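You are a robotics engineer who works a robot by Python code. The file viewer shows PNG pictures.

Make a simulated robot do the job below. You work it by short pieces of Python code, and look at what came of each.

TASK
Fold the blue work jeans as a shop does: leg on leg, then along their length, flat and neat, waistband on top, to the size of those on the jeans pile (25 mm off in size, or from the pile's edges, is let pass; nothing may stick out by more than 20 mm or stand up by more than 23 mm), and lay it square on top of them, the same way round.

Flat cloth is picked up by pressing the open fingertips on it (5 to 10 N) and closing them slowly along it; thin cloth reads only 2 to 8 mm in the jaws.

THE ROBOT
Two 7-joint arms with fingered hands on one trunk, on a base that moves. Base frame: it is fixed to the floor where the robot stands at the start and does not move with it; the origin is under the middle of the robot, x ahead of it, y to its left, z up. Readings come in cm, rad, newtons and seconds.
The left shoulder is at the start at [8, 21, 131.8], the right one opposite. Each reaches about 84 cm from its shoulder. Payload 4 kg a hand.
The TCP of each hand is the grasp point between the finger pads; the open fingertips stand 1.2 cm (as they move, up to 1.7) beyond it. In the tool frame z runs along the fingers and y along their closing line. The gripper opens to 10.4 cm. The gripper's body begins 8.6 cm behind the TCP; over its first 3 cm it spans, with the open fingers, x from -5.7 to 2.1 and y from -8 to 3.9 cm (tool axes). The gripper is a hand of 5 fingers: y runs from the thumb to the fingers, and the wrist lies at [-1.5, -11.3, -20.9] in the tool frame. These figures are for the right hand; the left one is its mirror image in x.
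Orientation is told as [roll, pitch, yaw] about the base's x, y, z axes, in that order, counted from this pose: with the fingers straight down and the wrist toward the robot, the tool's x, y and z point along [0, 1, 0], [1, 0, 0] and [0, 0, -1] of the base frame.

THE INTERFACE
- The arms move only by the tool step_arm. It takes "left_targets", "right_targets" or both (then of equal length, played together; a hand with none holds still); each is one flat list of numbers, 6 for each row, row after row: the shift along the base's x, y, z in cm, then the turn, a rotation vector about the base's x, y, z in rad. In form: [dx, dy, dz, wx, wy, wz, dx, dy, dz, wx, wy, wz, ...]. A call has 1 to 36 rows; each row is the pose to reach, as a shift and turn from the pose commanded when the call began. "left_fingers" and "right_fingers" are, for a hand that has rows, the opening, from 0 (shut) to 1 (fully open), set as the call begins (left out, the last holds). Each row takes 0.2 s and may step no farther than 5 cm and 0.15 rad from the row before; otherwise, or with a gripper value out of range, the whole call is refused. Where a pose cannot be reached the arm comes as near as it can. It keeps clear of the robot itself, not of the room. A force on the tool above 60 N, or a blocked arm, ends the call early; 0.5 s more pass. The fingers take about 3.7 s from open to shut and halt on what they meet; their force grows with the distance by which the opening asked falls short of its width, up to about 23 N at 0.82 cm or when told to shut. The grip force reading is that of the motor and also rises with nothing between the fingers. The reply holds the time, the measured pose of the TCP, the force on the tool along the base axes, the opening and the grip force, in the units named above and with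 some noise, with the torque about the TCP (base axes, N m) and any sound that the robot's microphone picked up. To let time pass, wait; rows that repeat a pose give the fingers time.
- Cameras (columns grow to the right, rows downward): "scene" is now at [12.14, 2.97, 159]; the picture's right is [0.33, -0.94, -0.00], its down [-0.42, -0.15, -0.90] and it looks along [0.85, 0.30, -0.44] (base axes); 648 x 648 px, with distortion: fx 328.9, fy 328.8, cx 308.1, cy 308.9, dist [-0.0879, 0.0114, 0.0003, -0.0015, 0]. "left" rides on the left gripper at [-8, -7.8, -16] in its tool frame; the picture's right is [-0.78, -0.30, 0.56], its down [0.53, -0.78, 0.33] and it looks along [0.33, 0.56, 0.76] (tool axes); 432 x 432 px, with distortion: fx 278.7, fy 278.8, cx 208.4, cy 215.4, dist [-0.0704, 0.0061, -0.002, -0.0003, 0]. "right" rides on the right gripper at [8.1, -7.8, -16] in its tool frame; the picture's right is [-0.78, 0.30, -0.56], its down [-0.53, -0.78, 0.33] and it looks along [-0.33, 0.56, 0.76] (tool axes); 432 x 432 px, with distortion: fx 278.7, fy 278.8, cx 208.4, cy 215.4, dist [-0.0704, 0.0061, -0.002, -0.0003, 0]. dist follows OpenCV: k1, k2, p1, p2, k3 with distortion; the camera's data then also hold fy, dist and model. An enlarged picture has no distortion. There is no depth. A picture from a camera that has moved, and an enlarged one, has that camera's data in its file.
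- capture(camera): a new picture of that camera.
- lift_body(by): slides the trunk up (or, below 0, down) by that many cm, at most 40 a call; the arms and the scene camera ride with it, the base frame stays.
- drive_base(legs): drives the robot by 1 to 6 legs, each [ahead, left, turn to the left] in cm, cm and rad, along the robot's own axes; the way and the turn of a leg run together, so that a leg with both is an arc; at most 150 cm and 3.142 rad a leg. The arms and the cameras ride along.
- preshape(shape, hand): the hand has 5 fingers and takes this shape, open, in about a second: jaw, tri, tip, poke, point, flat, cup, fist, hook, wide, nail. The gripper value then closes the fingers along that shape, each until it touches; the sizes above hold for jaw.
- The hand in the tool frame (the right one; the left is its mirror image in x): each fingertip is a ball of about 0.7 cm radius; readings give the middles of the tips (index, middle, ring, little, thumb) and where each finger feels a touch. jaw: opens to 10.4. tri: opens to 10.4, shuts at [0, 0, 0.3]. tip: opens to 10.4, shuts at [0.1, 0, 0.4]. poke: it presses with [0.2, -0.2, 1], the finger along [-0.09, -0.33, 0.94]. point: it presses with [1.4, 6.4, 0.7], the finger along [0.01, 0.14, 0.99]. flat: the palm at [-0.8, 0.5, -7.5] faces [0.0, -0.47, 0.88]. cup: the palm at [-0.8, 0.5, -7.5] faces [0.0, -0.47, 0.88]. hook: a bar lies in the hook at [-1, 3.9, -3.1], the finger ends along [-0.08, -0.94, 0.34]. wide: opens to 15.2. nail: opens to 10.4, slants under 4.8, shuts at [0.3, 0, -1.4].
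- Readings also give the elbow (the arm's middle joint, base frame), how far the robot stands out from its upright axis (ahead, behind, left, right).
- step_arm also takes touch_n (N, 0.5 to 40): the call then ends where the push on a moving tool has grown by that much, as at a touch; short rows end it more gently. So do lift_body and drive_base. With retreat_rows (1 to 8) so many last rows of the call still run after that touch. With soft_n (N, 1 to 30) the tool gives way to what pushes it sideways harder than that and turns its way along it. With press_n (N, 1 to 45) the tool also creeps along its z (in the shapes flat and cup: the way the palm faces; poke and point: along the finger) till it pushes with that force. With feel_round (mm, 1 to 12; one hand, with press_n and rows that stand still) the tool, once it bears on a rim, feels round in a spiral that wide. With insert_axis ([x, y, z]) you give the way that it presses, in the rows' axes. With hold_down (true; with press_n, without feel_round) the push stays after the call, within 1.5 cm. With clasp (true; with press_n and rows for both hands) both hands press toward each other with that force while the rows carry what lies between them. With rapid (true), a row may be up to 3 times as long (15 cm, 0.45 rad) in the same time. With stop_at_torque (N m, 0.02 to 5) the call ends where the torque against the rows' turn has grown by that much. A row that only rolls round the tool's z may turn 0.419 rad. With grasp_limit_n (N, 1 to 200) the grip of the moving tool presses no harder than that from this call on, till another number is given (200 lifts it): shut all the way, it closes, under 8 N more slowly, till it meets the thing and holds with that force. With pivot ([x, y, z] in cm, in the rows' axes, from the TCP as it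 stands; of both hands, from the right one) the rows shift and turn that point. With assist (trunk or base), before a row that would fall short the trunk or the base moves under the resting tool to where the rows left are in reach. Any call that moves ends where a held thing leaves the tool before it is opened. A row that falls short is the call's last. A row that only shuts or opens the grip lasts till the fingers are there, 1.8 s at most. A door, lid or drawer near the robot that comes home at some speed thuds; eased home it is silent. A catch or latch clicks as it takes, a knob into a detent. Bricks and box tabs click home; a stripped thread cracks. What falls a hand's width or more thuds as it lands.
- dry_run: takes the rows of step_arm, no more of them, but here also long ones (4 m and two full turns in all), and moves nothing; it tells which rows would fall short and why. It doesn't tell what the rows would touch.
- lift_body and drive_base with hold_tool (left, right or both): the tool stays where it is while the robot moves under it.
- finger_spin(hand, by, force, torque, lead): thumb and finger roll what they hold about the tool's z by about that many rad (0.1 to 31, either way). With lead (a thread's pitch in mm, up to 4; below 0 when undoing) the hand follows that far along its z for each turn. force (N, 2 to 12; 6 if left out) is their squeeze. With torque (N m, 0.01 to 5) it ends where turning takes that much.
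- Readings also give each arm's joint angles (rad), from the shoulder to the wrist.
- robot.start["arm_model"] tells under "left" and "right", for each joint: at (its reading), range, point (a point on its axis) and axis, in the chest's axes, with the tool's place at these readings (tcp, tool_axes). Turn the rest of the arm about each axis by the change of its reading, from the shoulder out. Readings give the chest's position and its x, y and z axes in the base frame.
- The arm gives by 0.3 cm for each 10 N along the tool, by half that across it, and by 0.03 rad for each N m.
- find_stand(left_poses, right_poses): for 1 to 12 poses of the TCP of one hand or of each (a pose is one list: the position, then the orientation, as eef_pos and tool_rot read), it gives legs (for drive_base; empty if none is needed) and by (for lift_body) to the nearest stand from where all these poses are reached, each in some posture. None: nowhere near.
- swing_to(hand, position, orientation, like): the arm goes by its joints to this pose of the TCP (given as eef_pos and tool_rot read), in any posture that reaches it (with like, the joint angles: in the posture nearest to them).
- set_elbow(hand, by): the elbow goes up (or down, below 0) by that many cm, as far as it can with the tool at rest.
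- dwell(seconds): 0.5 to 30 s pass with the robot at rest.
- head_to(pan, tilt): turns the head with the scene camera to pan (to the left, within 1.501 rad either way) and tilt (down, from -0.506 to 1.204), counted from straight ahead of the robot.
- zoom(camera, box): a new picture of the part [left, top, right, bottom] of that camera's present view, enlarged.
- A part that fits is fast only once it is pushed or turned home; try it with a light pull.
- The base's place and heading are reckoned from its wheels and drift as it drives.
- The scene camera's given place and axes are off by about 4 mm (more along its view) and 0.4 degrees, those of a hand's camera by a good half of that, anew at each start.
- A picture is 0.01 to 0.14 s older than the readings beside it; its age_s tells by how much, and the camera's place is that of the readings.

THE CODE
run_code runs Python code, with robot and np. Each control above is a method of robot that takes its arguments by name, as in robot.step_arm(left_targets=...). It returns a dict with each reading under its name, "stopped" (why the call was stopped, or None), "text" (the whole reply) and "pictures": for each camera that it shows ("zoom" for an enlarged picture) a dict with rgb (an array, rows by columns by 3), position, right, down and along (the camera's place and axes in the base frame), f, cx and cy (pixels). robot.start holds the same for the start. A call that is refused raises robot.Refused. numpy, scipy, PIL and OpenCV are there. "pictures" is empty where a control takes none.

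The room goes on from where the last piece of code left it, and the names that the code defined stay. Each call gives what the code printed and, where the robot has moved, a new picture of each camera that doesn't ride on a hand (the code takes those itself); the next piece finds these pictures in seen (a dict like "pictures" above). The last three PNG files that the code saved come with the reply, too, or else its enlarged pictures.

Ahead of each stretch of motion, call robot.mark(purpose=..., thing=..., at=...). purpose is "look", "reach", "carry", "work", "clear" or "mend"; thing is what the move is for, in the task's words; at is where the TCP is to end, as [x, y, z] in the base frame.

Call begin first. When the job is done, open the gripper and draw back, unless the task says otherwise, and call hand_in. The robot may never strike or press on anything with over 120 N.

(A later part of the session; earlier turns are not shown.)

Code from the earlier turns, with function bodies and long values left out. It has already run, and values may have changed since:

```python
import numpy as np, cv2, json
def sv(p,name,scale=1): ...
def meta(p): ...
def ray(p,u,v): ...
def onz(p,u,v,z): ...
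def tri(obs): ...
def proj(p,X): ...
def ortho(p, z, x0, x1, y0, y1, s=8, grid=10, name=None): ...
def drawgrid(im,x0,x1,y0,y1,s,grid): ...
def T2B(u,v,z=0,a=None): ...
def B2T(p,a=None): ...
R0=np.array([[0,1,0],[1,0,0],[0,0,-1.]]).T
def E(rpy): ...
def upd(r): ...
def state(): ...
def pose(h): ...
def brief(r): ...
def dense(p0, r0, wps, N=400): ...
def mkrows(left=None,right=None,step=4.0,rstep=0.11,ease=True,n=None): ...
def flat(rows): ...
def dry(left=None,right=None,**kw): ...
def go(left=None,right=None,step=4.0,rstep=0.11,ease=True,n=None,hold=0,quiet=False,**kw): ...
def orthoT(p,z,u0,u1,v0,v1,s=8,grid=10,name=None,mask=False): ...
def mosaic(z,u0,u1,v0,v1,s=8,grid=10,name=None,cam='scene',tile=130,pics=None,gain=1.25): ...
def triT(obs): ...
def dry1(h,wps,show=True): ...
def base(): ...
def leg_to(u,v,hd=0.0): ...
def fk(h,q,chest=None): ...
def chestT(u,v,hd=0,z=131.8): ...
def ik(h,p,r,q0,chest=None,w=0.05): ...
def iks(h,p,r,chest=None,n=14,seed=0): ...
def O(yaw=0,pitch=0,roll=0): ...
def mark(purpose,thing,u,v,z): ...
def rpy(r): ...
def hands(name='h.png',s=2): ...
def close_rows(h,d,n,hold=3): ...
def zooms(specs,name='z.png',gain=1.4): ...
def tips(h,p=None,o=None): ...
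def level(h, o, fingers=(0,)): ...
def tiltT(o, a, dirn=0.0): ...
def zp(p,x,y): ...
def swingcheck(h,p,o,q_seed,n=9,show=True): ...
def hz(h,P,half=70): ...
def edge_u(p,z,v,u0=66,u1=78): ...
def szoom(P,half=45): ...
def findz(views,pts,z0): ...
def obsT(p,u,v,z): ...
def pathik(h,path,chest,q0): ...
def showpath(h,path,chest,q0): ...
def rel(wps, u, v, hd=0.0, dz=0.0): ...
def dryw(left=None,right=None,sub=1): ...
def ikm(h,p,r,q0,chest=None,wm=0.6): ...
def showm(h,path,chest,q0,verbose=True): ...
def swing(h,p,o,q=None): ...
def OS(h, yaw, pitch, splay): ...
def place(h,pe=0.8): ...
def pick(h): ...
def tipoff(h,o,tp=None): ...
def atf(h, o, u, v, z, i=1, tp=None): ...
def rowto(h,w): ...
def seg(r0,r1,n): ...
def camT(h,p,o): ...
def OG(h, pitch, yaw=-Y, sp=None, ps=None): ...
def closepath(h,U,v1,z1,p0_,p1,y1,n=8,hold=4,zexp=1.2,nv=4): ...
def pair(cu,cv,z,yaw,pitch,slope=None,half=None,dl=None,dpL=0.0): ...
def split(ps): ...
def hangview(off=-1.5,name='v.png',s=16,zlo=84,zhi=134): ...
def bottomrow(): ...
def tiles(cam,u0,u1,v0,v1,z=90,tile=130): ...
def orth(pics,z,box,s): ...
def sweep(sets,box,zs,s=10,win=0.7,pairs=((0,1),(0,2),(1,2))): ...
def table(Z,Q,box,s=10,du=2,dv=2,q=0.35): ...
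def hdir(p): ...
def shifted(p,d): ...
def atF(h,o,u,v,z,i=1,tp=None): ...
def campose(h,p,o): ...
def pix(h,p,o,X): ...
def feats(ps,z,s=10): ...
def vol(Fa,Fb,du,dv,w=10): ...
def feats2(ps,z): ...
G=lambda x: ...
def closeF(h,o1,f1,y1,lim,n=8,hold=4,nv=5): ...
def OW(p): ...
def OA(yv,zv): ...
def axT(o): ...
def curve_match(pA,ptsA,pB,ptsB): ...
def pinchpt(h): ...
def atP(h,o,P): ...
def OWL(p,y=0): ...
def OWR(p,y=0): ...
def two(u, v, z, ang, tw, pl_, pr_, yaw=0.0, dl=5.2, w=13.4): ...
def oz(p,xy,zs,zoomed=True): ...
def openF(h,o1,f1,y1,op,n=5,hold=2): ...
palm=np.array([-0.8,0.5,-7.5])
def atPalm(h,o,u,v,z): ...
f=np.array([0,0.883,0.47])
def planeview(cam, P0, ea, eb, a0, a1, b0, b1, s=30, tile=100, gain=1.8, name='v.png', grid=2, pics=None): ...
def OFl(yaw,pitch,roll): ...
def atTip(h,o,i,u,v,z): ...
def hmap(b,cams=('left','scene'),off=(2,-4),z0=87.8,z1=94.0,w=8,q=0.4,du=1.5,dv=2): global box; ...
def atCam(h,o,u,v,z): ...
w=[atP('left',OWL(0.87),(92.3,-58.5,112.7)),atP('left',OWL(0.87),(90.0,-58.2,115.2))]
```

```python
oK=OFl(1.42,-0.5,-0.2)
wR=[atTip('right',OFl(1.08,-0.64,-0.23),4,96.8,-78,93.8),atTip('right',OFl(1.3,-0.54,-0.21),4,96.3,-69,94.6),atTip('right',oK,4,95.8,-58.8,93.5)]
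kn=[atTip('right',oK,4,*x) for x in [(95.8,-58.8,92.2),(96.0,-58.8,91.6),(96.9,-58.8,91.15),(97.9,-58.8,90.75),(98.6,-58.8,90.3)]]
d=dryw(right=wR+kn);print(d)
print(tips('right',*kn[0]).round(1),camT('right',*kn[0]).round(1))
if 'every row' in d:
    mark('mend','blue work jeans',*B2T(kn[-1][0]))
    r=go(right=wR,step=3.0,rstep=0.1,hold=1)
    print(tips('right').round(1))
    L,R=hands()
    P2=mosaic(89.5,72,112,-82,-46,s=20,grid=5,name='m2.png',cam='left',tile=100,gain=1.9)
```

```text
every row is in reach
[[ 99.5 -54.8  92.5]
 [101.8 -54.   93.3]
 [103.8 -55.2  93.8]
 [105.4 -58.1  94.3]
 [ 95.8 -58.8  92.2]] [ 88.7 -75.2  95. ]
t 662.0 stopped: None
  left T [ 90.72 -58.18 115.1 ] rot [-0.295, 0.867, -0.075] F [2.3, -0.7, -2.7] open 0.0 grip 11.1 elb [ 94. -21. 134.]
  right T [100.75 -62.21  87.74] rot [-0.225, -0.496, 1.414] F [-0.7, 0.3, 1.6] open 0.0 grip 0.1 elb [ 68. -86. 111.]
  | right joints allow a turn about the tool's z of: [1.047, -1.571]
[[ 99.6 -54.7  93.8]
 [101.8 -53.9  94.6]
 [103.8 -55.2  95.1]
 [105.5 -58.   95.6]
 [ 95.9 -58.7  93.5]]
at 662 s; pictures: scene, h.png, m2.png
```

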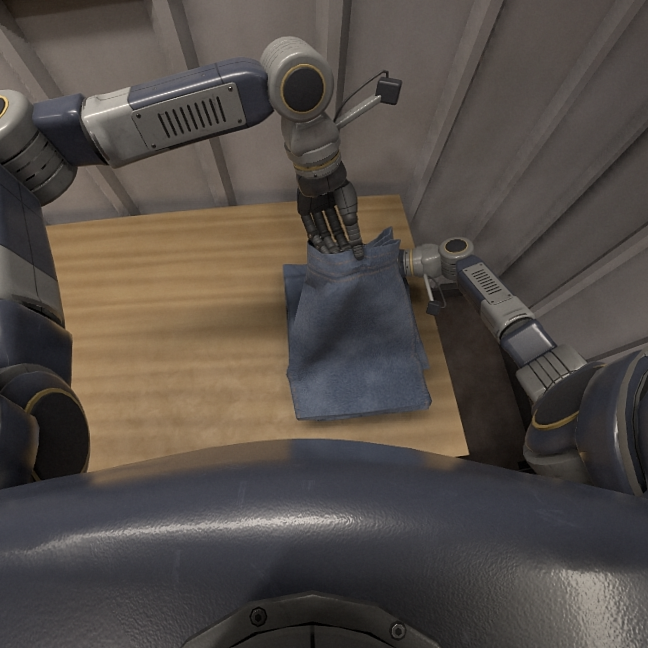

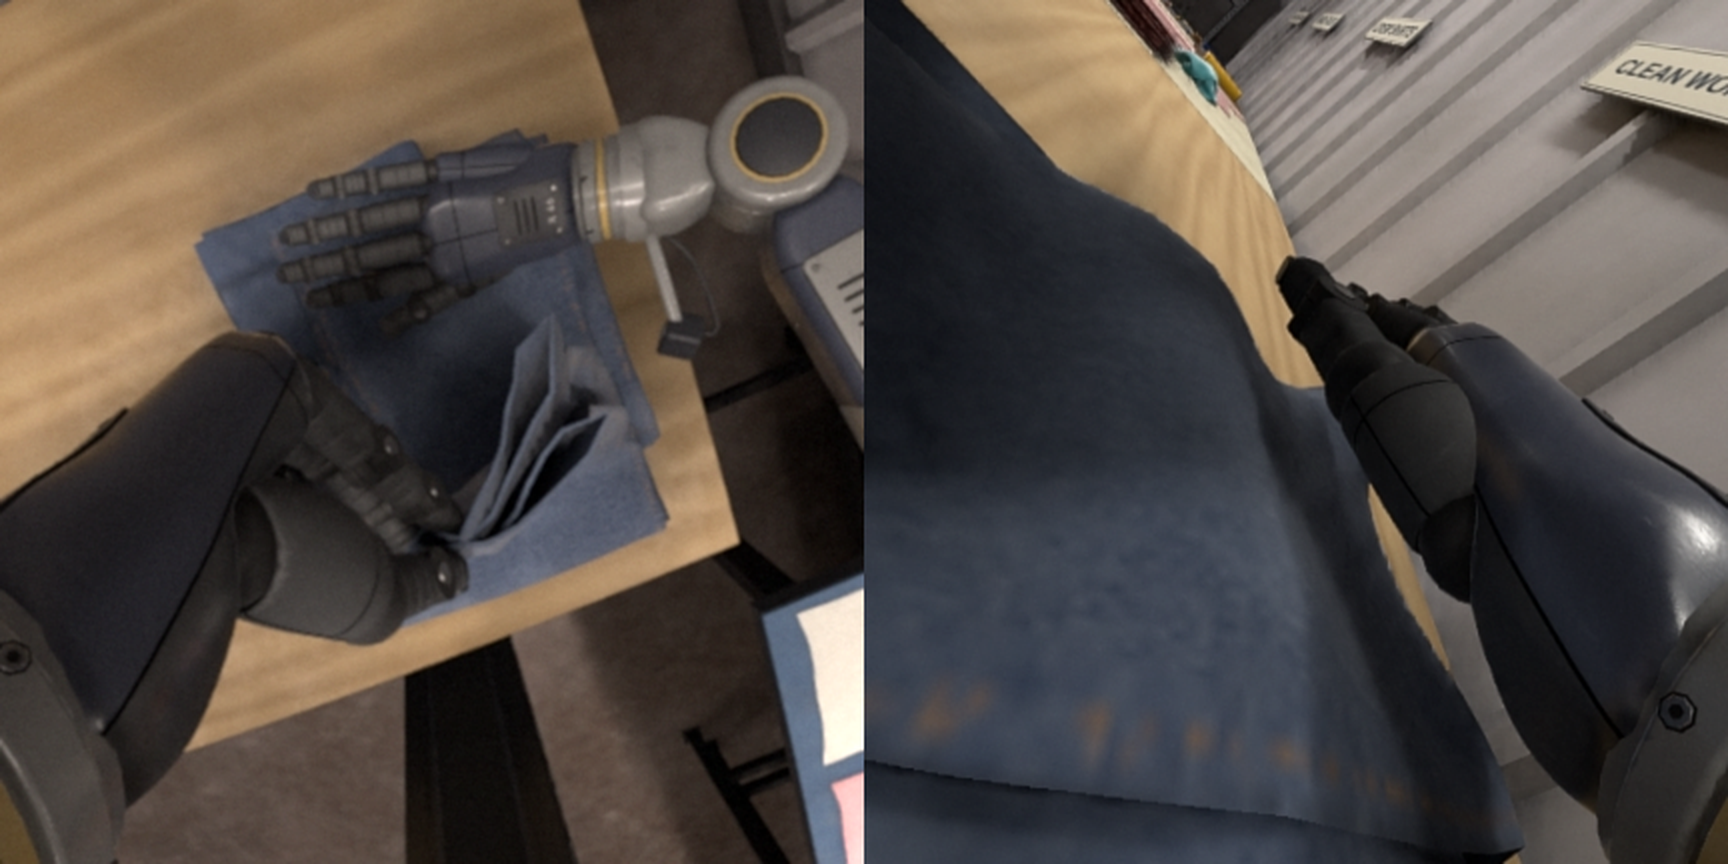

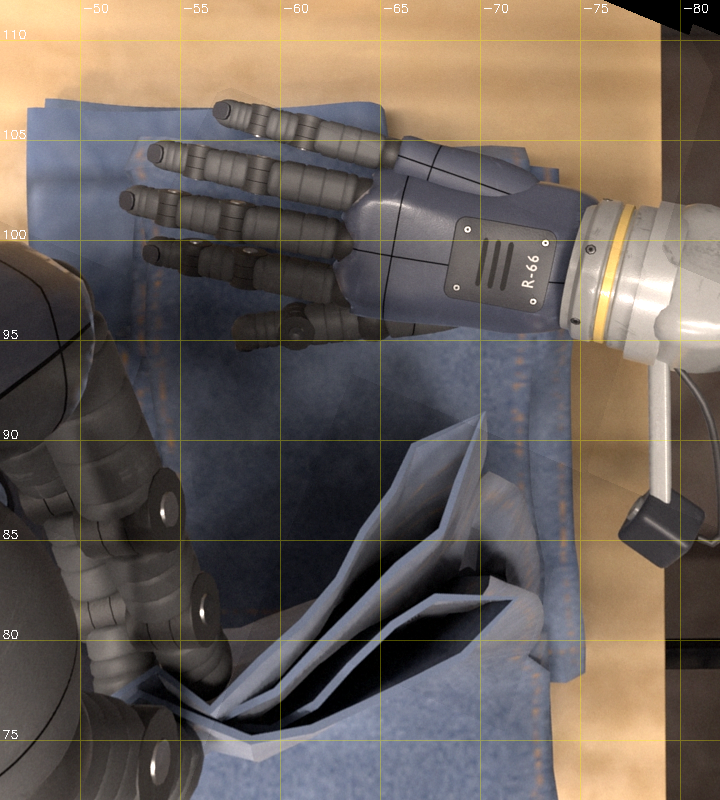

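```python
r=go(right=kn[:4],step=0.45,ease=False,hold=1,touch_n=10)
print(tips('right').round(1))
L,R=hands()
P2=mosaic(89.5,72,112,-82,-46,s=20,grid=5,name='m2.png',cam='left',tile=100,gain=1.9)
```

```text
t 665.3 stopped: None
  left T [ 90.72 -58.18 115.1 ] rot [-0.295, 0.867, -0.073] F [2.2, -0.7, -2.7] open 0.0 grip 10.7 elb [ 94. -21. 134.]
  right T [102.78 -62.37  85.09] rot [-0.223, -0.487, 1.414] F [-3.1, -0.5, 1.2] open 0.0 grip 0.1 elb [ 71. -84. 111.]
  | right joints allow a turn about the tool's z of: [1.047, -1.396]
[[101.6 -54.9  91.1]
 [103.9 -54.   91.9]
 [105.9 -55.3  92.4]
 [107.5 -58.1  92.9]
 [ 97.9 -58.8  90.9]]
at 665 s; pictures: scene, h.png, m2.png
```

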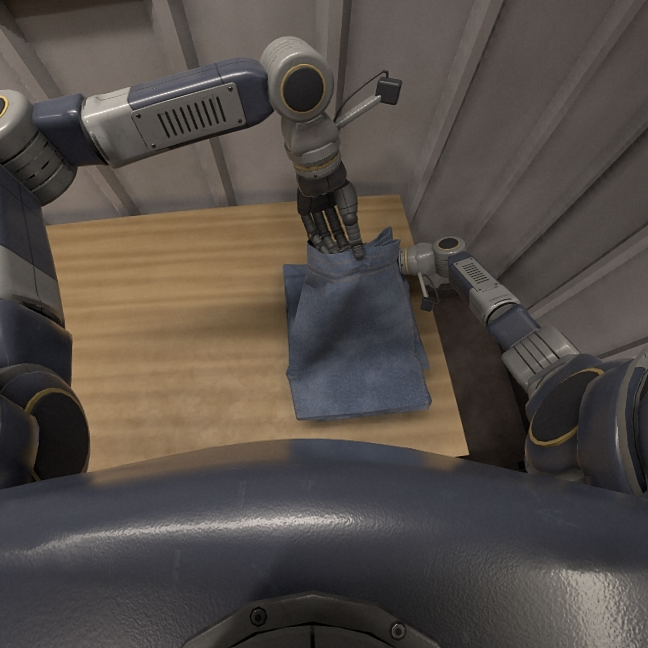

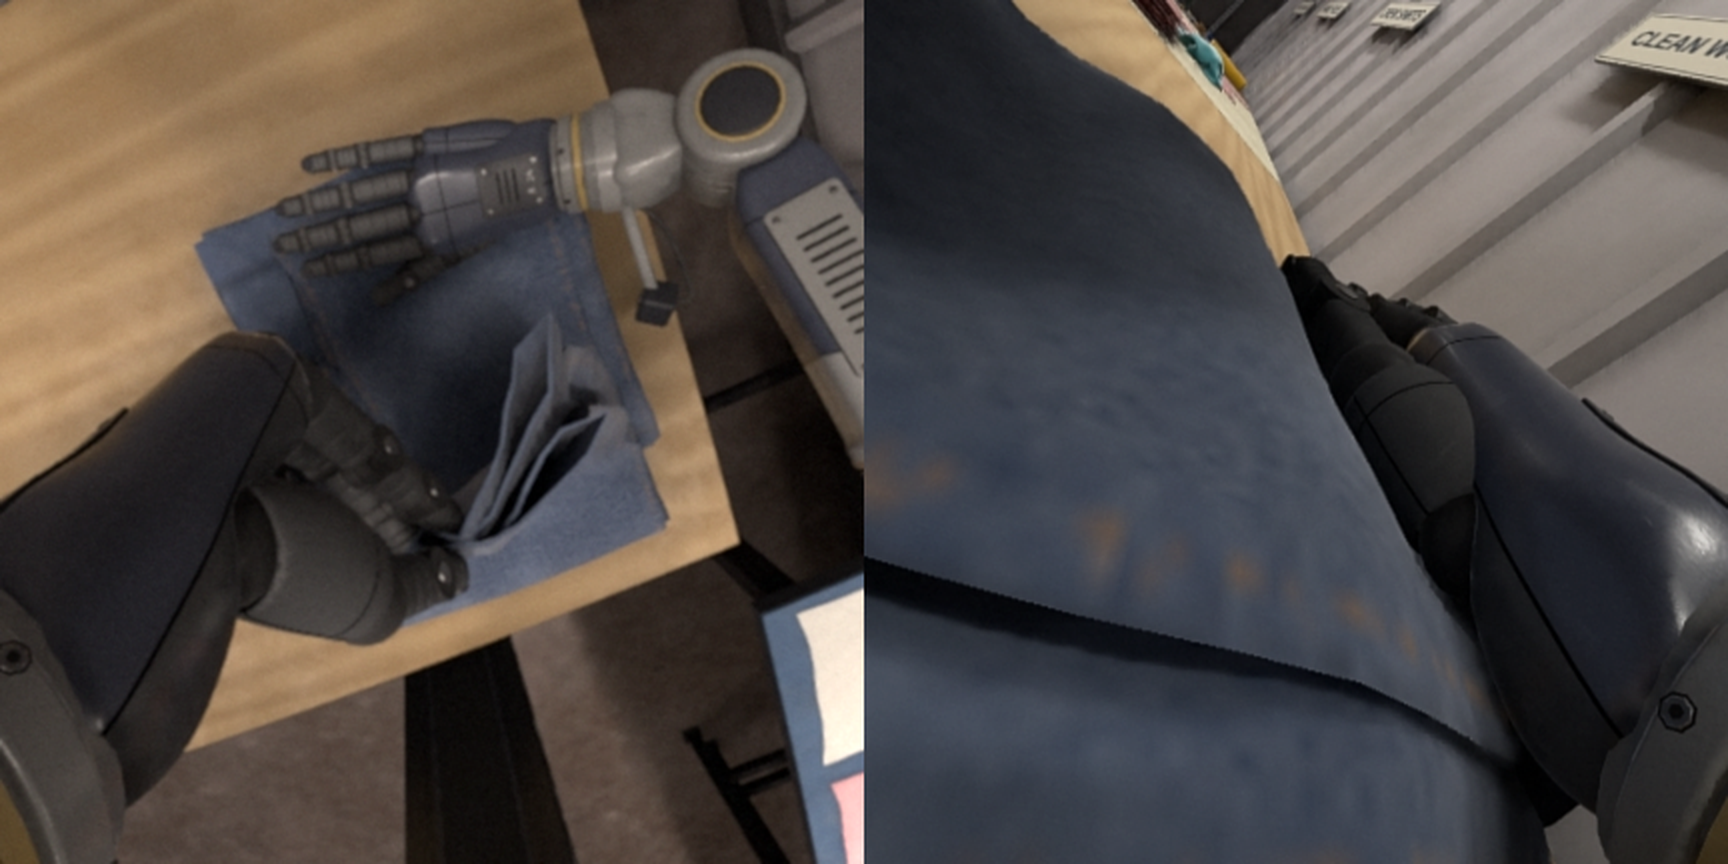

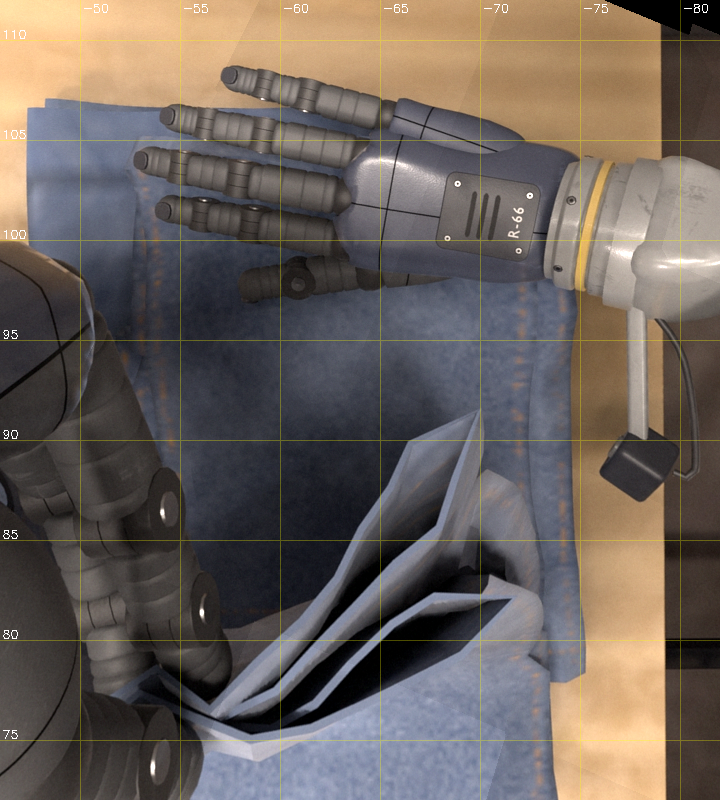

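```python
for yaw,pitch,roll in [(1.42,-0.5,-0.6),(1.35,-0.45,-0.7),(1.3,-0.45,-0.6),(1.42,-0.42,-0.8),(1.25,-0.45,-0.7)]:
    o=OFl(yaw,pitch,roll)
    ws=[atTip('right',o,4,99,-72,94.5),atTip('right',o,4,101.5,-77,92),atTip('right',o,4,101.8,-76.5,88.9),atTip('right',o,4,101.8,-69,89.6),atTip('right',o,4,104.6,-69,89.6),atTip('right',o,4,104,-77,89.3)]
    e=ws[2]
    print(yaw,pitch,roll,tips('right',*e).round(1).tolist(),'cam',camT('right',*e).round(1),'thenar',B2T(e[0]+o.as_matrix()@R0@(palm+np.array([4.3,0,0])-0.5*f)).round(1))
    print('    ',dryw(right=ws))
```

```text
1.42 -0.5 -0.6 [[105.2, -72.5, 90.2], [107.0, -71.7, 91.8], [108.6, -72.8, 93.2], [109.9, -75.7, 94.4], [101.8, -76.5, 88.9]] cam [ 93.9 -92.8  89.6] thenar [101.3 -82.9  89.3]
     right hand would fall short: row 3, 6 (row 3: joint 4 at its end (1 is at the shoulder); short by 3.1 cm and 0.0 rad; the last pose is in reach with the trunk moved by -15.0 cm; with assist the robot looks for a place from which the rows are in reach)
1.35 -0.45 -0.7 [[105.3, -72.7, 90.3], [107.0, -71.8, 92.0], [108.4, -73.0, 93.5], [109.4, -75.8, 95.1], [101.8, -76.5, 88.9]] cam [ 92.8 -92.1  89.9] thenar [100.8 -82.9  89.6]
     right hand would fall short: row 6 (row 6: joint 4 at its end (1 is at the shoulder); short by 1.1 cm and 0.0 rad; the last pose is in reach with the trunk moved by -10.0 cm; with assist the robot looks for a place from which the rows are in reach)
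1.3 -0.45 -0.6 [[105.6, -72.9, 90.0], [107.6, -72.2, 91.5], [109.0, -73.5, 92.9], [110.0, -76.4, 94.3], [101.8, -76.5, 88.9]] cam [ 92.1 -91.7  90.4] thenar [100.5 -82.8  89.6]
     right hand would fall short: row 6 (row 6: joint 4 at its end (1 is at the shoulder); short by 0.8 cm and 0.0 rad; the last pose is in reach with the trunk moved by -10.0 cm; with assist the robot looks for a place from which the rows are in reach)
1.42 -0.42 -0.8 [[104.9, -72.4, 90.4], [106.4, -71.3, 92.2], [107.7, -72.3, 93.9], [108.7, -74.9, 95.7], [101.8, -76.5, 88.9]] cam [ 93.9 -92.7  89.9] thenar [101.2 -82.9  89.8]
     right hand would fall short: row 6 (row 6: joint 7 at its end (1 is at the shoulder); short by 2.1 cm and 0.0 rad; the last pose is in reach with the trunk moved by -10.0 cm; with assist the robot looks for a place from which the rows are in reach)
1.25 -0.45 -0.7 [[105.7, -73.1, 90.3], [107.5, -72.4, 92.0], [108.8, -73.7, 93.5], [109.4, -76.6, 95.1], [101.8, -76.5, 88.9]] cam [ 91.3 -91.2  89.9] thenar [100.1 -82.7  89.6]
     every row is in reach
at 665 s; pictures: scene
```

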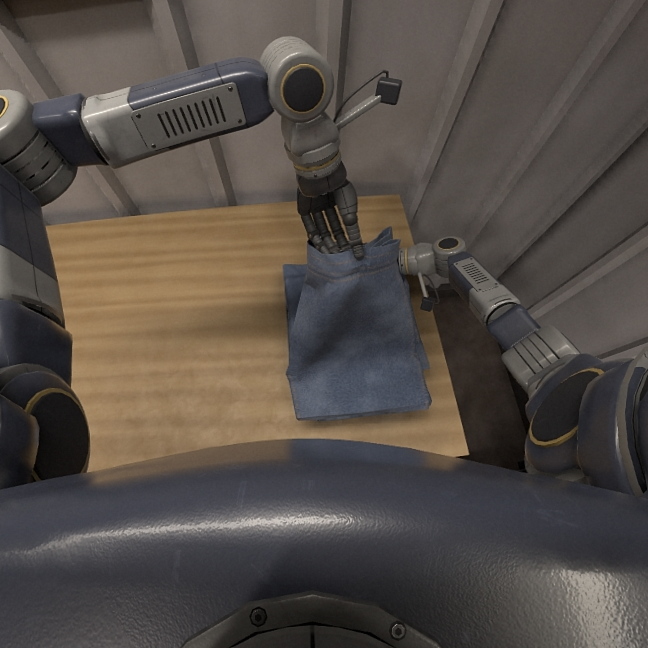

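```python
oH=OFl(1.3,-0.45,-0.7)
wR=[atTip('right',oK,4,97.9,-59.5,94.0),atTip('right',OFl(1.35,-0.47,-0.5),4,99.5,-71,94.8),atTip('right',oH,4,101.3,-77,92.5),atTip('right',oH,4,101.6,-77.2,89.1)]
d=dryw(right=wR);print(d)
if 'every row' in d:
    mark('mend','knee fold of the blue work jeans',*B2T(wR[-1][0]))
    r=go(right=wR,step=3.0,rstep=0.1,hold=1)
    print(tips('right').round(2),camT('right',*pose('right')))
    L,R=hands()
    pv,o1=planeview('right',(0,-73.8,0),(1,0,0),(0,0,1),90,110,84,95,s=70,name='v.png',gain=3.0,tile=90,grid=1)
    P2=mosaic(89.5,72,112,-82,-46,s=20,grid=5,name='m2.png',cam='left',tile=100,gain=1.9)
```

```text
every row is in reach
t 668.2 stopped: None
  left T [ 90.67 -58.23 115.12] rot [-0.295, 0.867, -0.073] F [2.2, -0.7, -2.7] open 0.0 grip 11.1 elb [ 94. -21. 134.]
  right T [108.   -82.05  86.64] rot [-0.756, -0.332, 1.522] F [-1.6, 0.2, 2.2] open 0.0 grip 0.1 elb [ 72. -87. 114.]
  | right joints allow a turn about the tool's z of: [2.967, -0.349]
[[105.19 -73.6   90.54]
 [106.99 -72.79  92.13]
 [108.32 -74.03  93.68]
 [109.14 -76.89  95.23]
 [101.54 -77.32  89.16]] [ 91.80823951 -92.43928641  89.91493869]
at 668 s; pictures: scene, h.png, v.png, m2.png
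```

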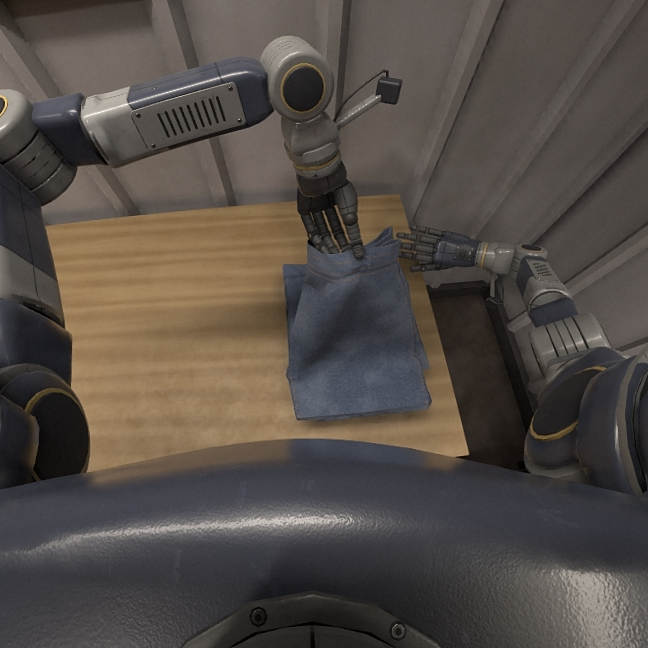

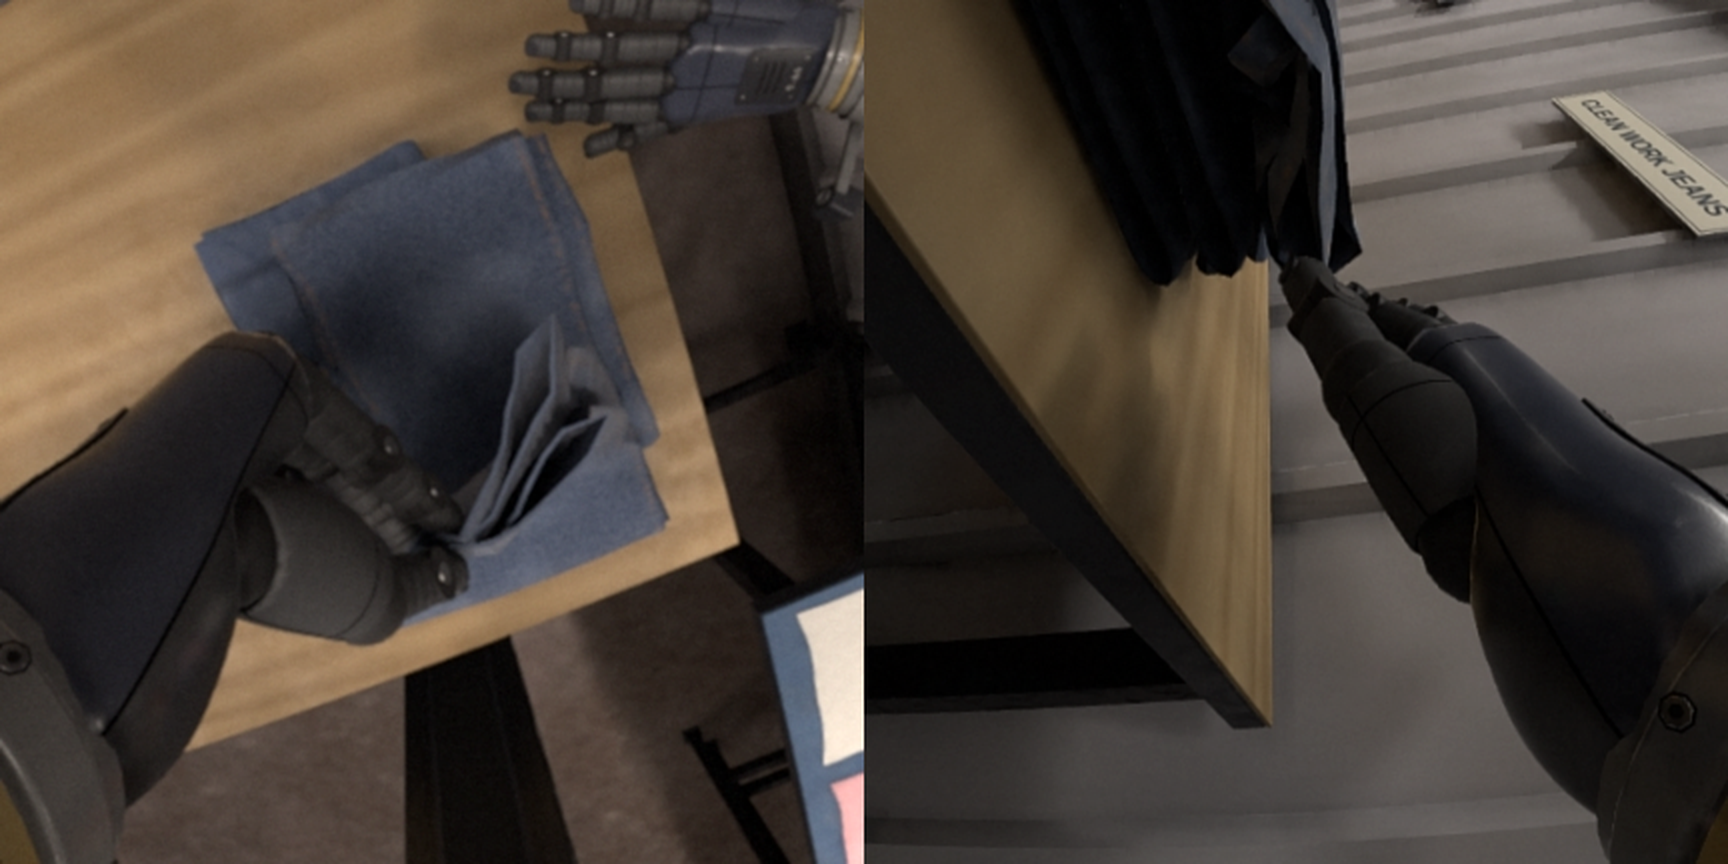

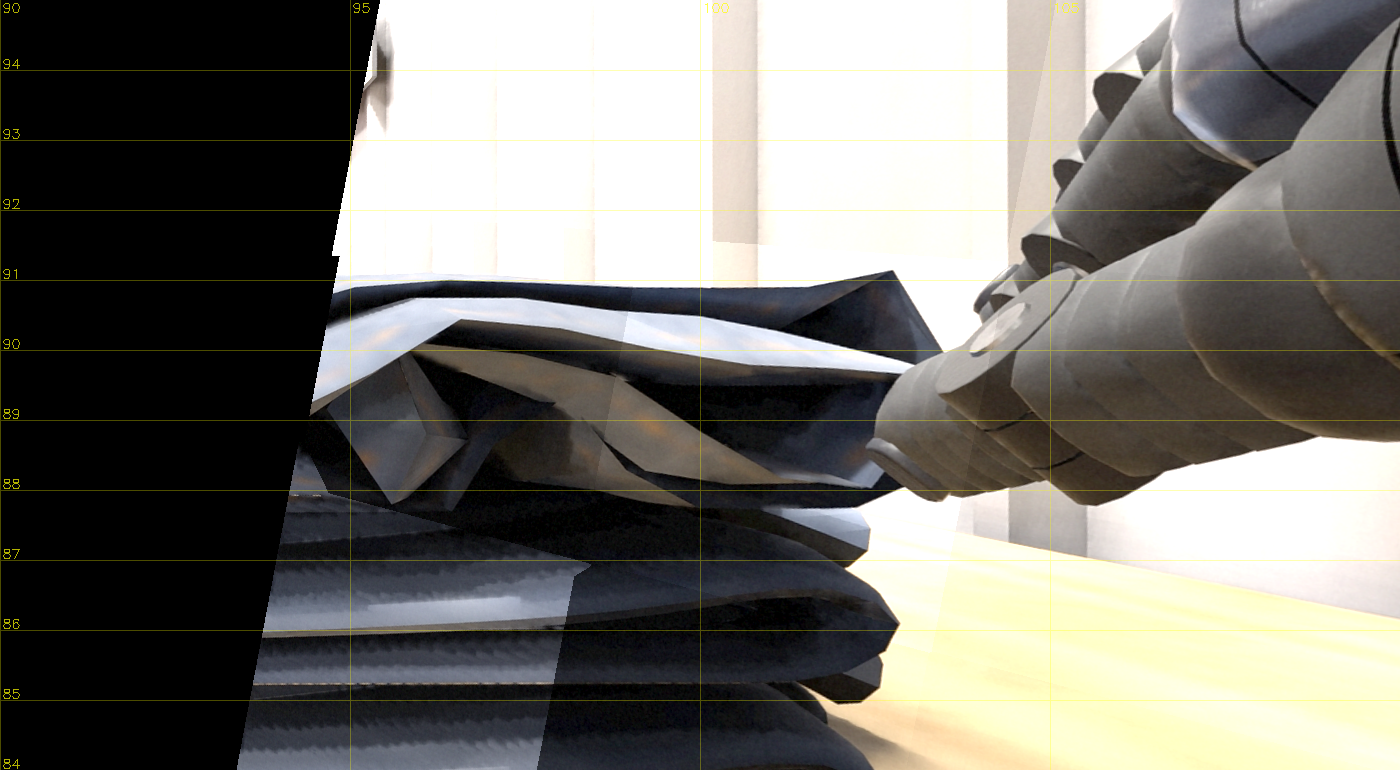

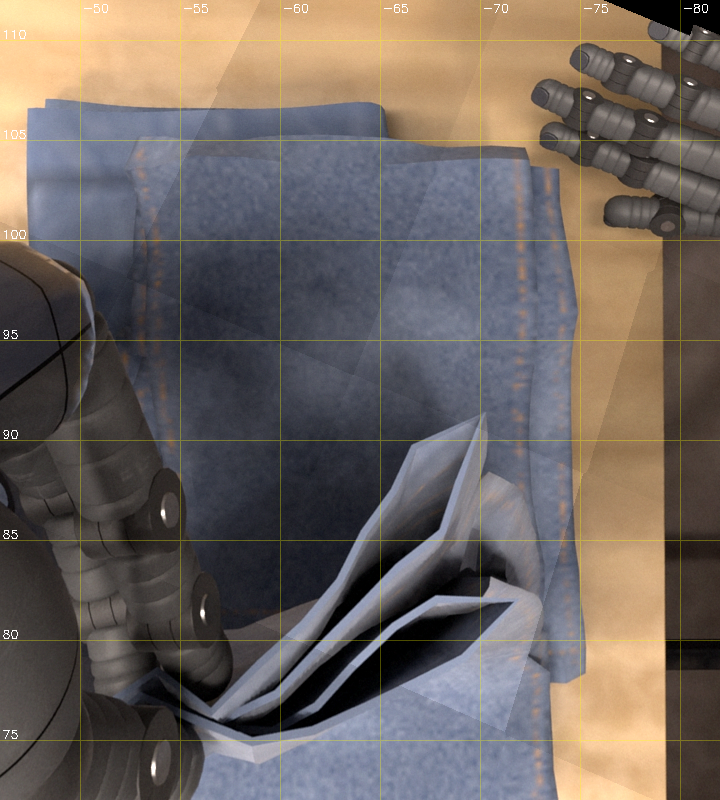

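```python
w=[atTip('right',oH,4,101.8,-75.6,88.9),atTip('right',oH,4,101.8,-73.4,88.92)]
r=go(right=w,step=0.55,ease=False,hold=1,touch_n=7)
print(tips('right').round(2),camT('right',*pose('right')))
pv,o1=planeview('right',(0,-73.8,0),(1,0,0),(0,0,1),93,108,85,94,s=80,name='v.png',gain=3.0,tile=90,grid=1)
P2=mosaic(89.5,88,112,-82,-50,s=25,grid=5,name='m2.png',cam='left',tile=80,gain=1.9)
```

```text
t 670.3 stopped: None
  left T [ 90.71 -58.21 115.1 ] rot [-0.295, 0.867, -0.073] F [1.7, -0.7, -3.1] open 0.0 grip 10.4 elb [ 94. -21. 134.]
  right T [108.21 -78.15  86.34] rot [-0.751, -0.323, 1.511] F [-1.9, -1.1, 0.7] open 0.0 grip 0.1 elb [ 70. -86. 112.]
  | right joints allow a turn about the tool's z of: [3.142, -0.524]
[[105.44 -69.56  90.17]
 [107.32 -68.83  91.75]
 [108.64 -70.07  93.3 ]
 [109.43 -72.93  94.88]
 [101.81 -73.34  88.84]] [ 91.93919835 -88.35879161  89.77878987]
at 670 s; pictures: scene, v.png, m2.png
```

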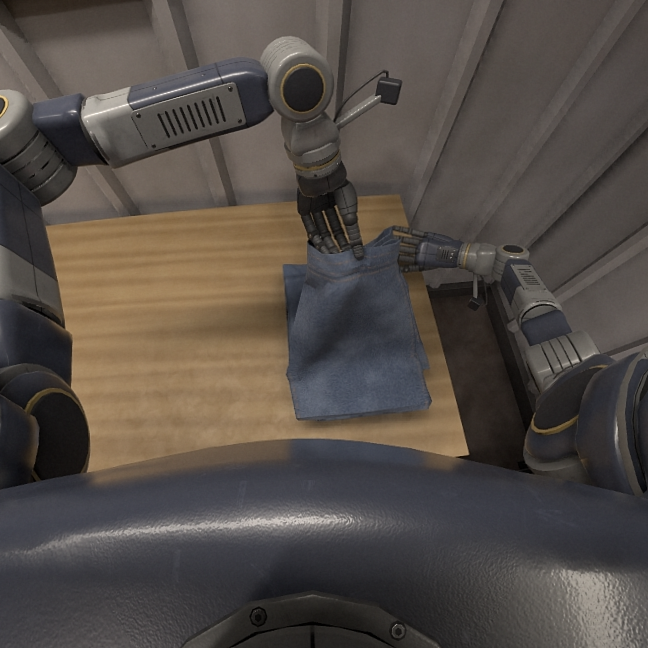

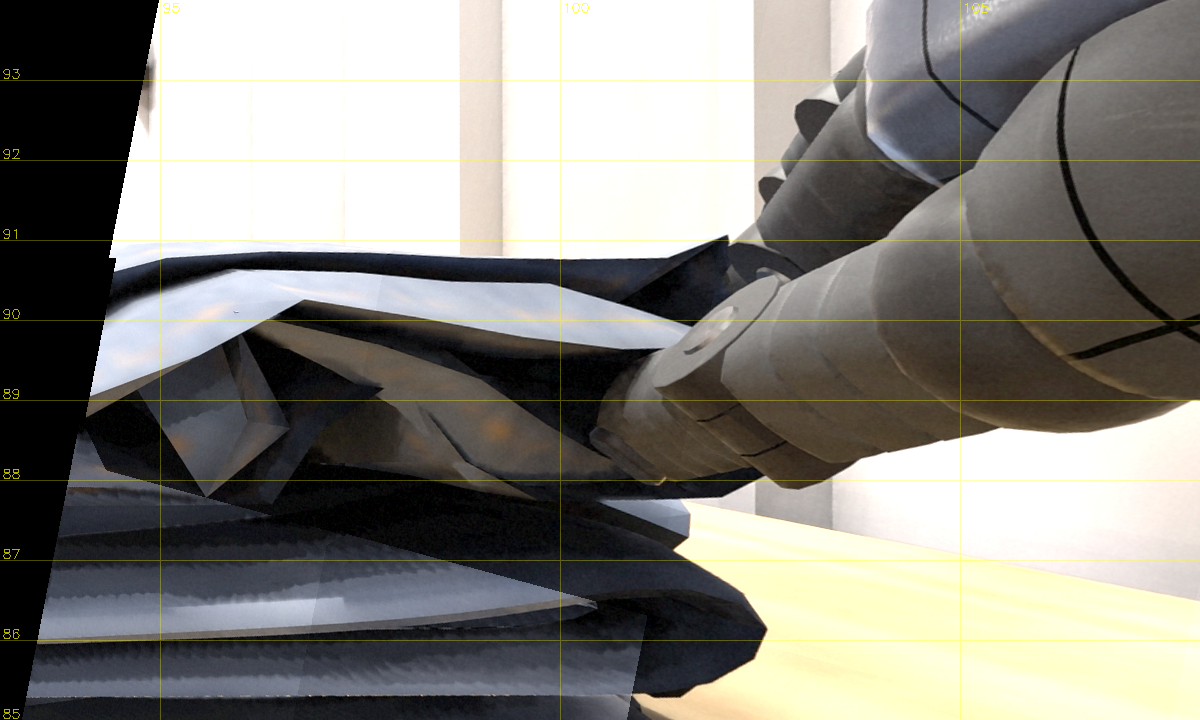

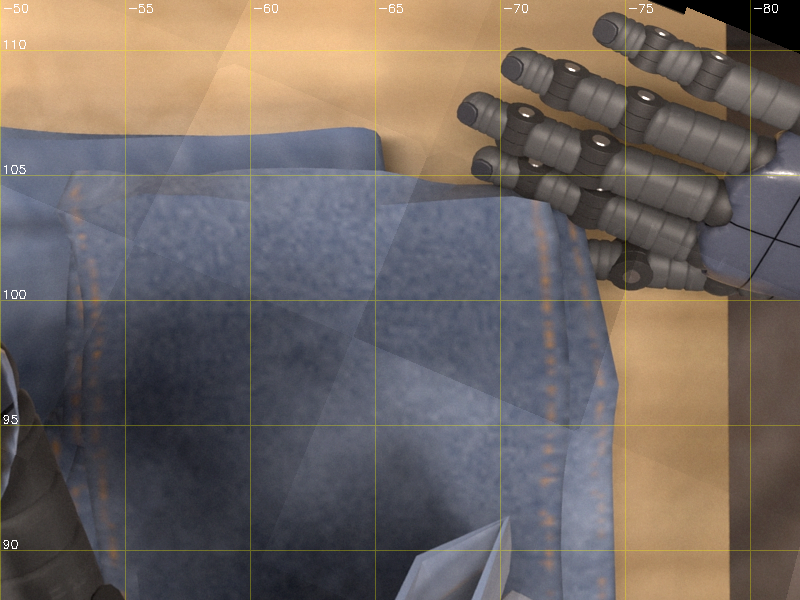

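```python
oH2=OFl(1.42,-0.45,-0.72)
w=[atTip('right',oH,4,102.2,-72.5,89.4),atTip('right',OFl(1.36,-0.45,-0.71),4,102.6,-71.2,89.65),atTip('right',oH2,4,102.9,-69.6,89.7)]
d=dryw(right=w+[atTip('right',oH2,4,105.3,-69.6,89.6)]);print(d)
if 'every row' in d:
    r=go(right=w,step=0.55,rstep=0.03,ease=False,hold=1,touch_n=8)
    print(tips('right').round(2),camT('right',*pose('right')))
    pv,o1=planeview('right',(0,-73.8,0),(1,0,0),(0,0,1),93,108,85,94,s=80,name='v.png',gain=3.0,tile=90,grid=1)
    P2=mosaic(89.5,88,112,-82,-50,s=25,grid=5,name='m2.png',cam='left',tile=80,gain=1.9)
```

```text
every row is in reach
t 672.8 stopped: None
  left T [ 90.71 -58.21 115.1 ] rot [-0.295, 0.867, -0.073] F [1.8, -0.6, -3.0] open 0.0 grip 10.9 elb [ 94. -21. 134.]
  right T [109.95 -73.57  87.32] rot [-0.765, -0.332, 1.642] F [-1.8, -3.0, 0.5] open 0.0 grip 0.1 elb [ 73. -85. 113.]
  | right joints allow a turn about the tool's z of: [3.142, -0.524]
[[106.06 -65.55  91.26]
 [107.82 -64.5   92.81]
 [109.28 -65.59  94.36]
 [110.41 -68.33  95.92]
 [102.97 -69.63  89.79]] [ 95.05710152 -85.78879674  90.45178763]
at 673 s; pictures: scene, v.png, m2.png
```

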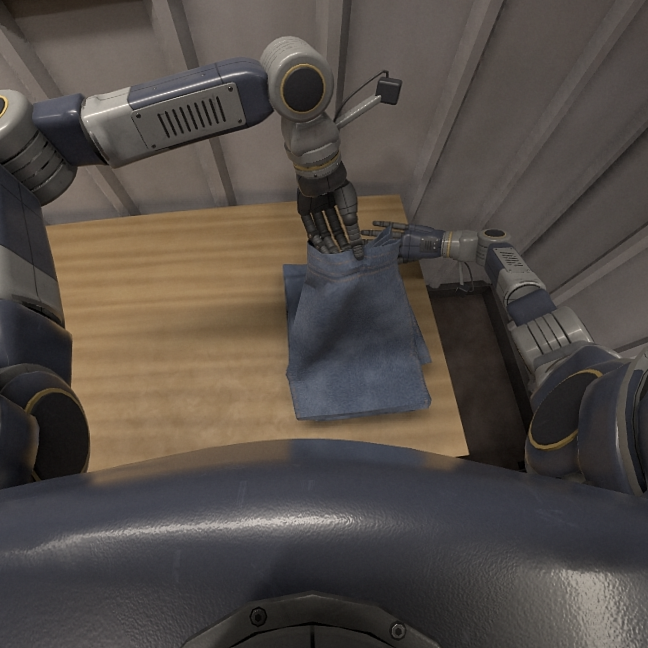

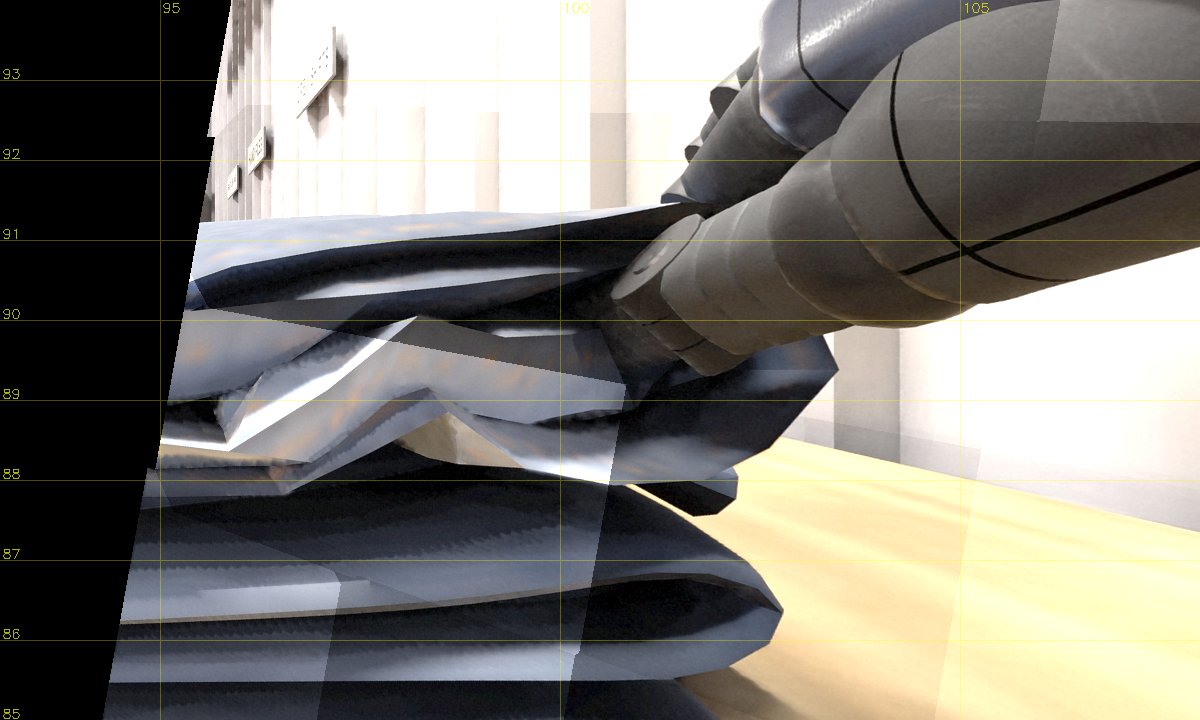

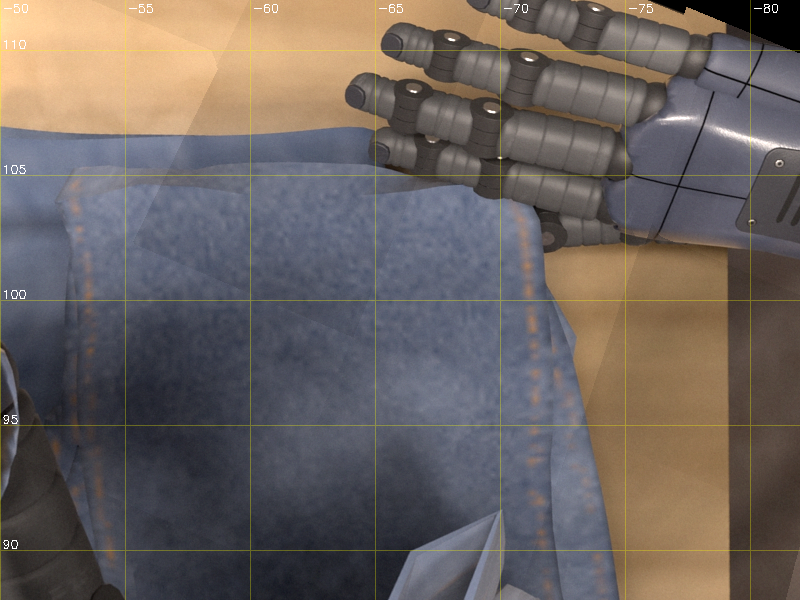

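```python
w=[atTip('right',oH2,4,104.7,-69.6,89.6)]
mark('mend','knee fold of the blue work jeans',*B2T(w[-1][0]))
r=go(right=w,step=0.4,ease=False,hold=1,touch_n=8)
print(tips('right').round(2),camT('right',*pose('right')))
pv,o1=planeview('right',(0,-72.5,0),(1,0,0),(0,0,1),93,110,85,94,s=75,name='v.png',gain=3.0,tile=90,grid=1)
P2=mosaic(89.5,72,112,-82,-46,s=22,grid=5,name='m2.png',cam='left',tile=90,gain=1.9)
```

```text
t 674.6 stopped: None
  left T [ 90.69 -58.22 115.11] rot [-0.295, 0.867, -0.073] F [1.8, -0.7, -3.0] open 0.0 grip 11.1 elb [ 94. -21. 134.]
  right T [111.63 -73.52  87.22] rot [-0.77, -0.323, 1.646] F [-3.3, -1.4, 1.3] open 0.0 grip 0.1 elb [ 76. -84. 114.]
  | right joints allow a turn about the tool's z of: [3.316, -0.349]
[[107.66 -65.24  91.13]
 [109.44 -64.41  92.62]
 [110.89 -65.48  94.2 ]
 [112.01 -68.21  95.78]
 [104.77 -69.57  89.73]] [ 96.74077805 -85.7452622   90.35566015]
at 675 s; pictures: scene, v.png, m2.png
```

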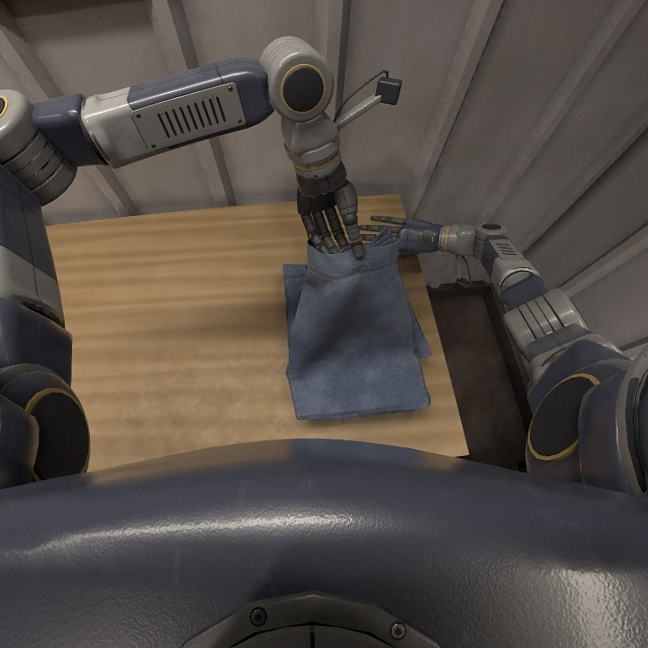

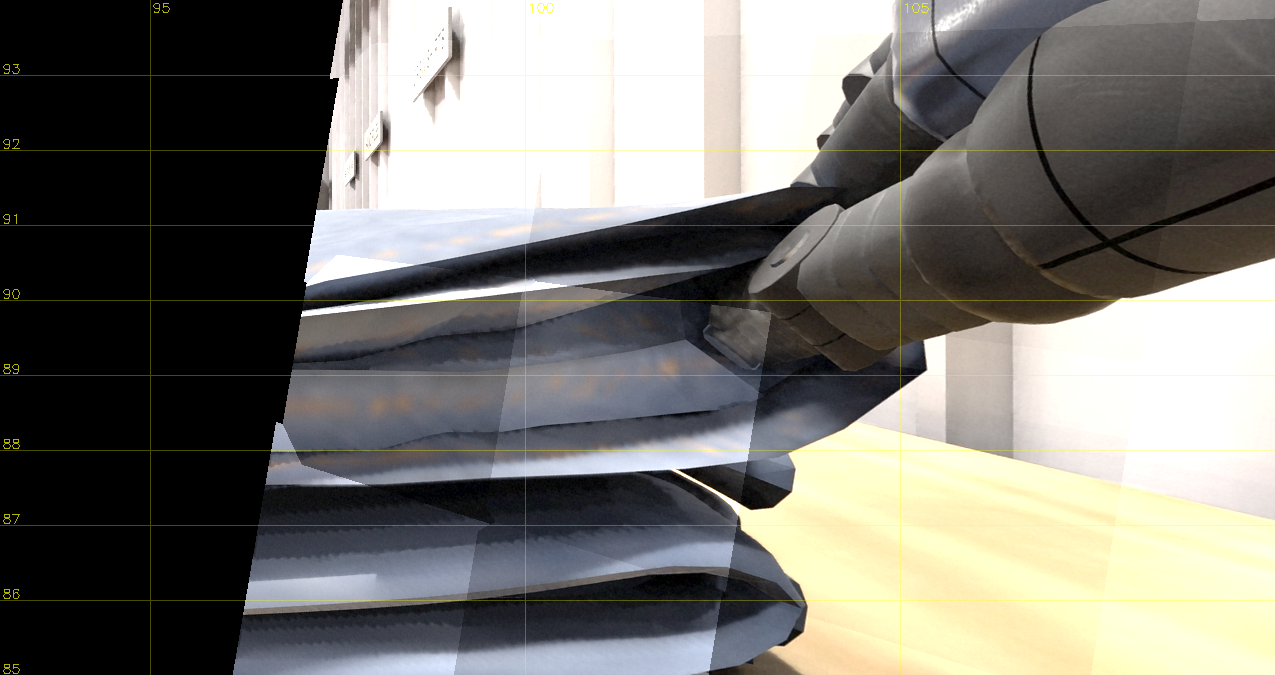

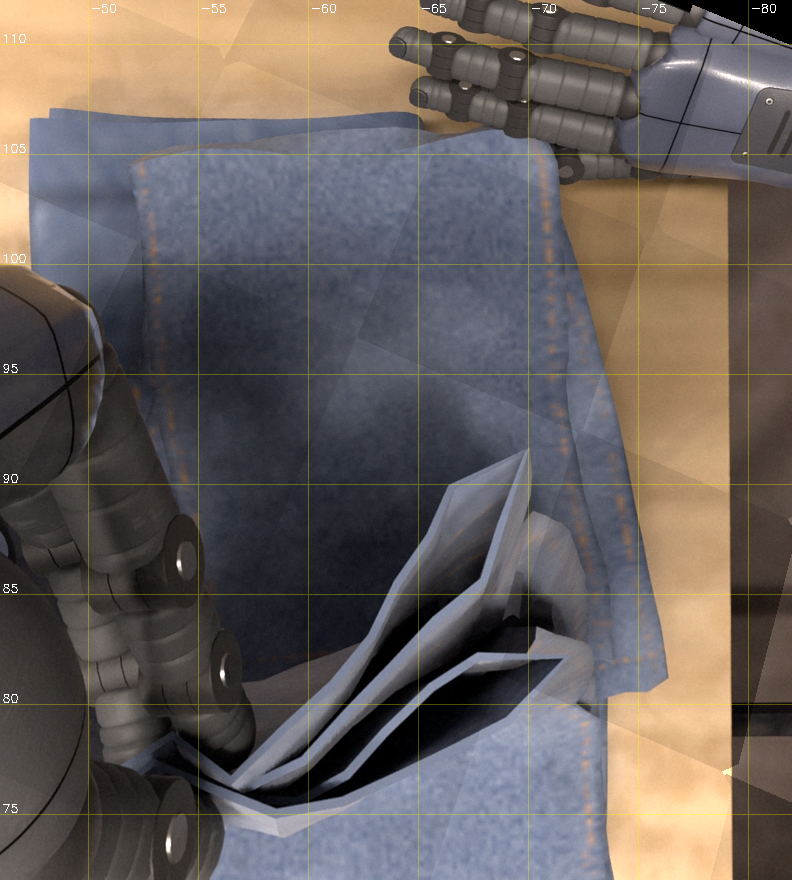

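```python
w=[atTip('right',oH2,4,104.5,-70.4,89.55),atTip('right',OFl(1.36,-0.45,-0.71),4,104.2,-72.4,89.35)]
print(dryw(right=w+[atTip('right',OFl(1.25,-0.45,-0.7),4,103.6,-76,89.2)]))
r=go(right=w,step=0.5,rstep=0.03,ease=False,hold=1)
print(tips('right').round(2),camT('right',*pose('right')))
pv,o1=planeview('right',(0,-72.5,0),(1,0,0),(0,0,1),93,110,85,94,s=75,name='v.png',gain=3.0,tile=90,grid=1)
P2=mosaic(89.5,72,112,-82,-46,s=22,grid=5,name='m2.png',cam='left',tile=90,gain=1.9)
```

```text
every row is in reach
t 677.0 stopped: None
  left T [ 90.71 -58.2  115.1 ] rot [-0.295, 0.867, -0.073] F [1.8, -0.6, -3.0] open 0.0 grip 11.5 elb [ 94. -21. 134.]
  right T [110.74 -76.71  86.78] rot [-0.757, -0.328, 1.579] F [-2.4, -1.3, 1.1] open 0.0 grip 0.1 elb [ 75. -85. 114.]
  | right joints allow a turn about the tool's z of: [3.142, -0.349]
[[107.1  -68.3   90.79]
 [109.2  -67.49  92.23]
 [110.6  -68.66  93.79]
 [111.57 -71.46  95.35]
 [104.03 -72.29  89.17]] [ 95.15812523 -87.98402714  90.07652646]
at 677 s; pictures: scene, v.png, m2.png
```

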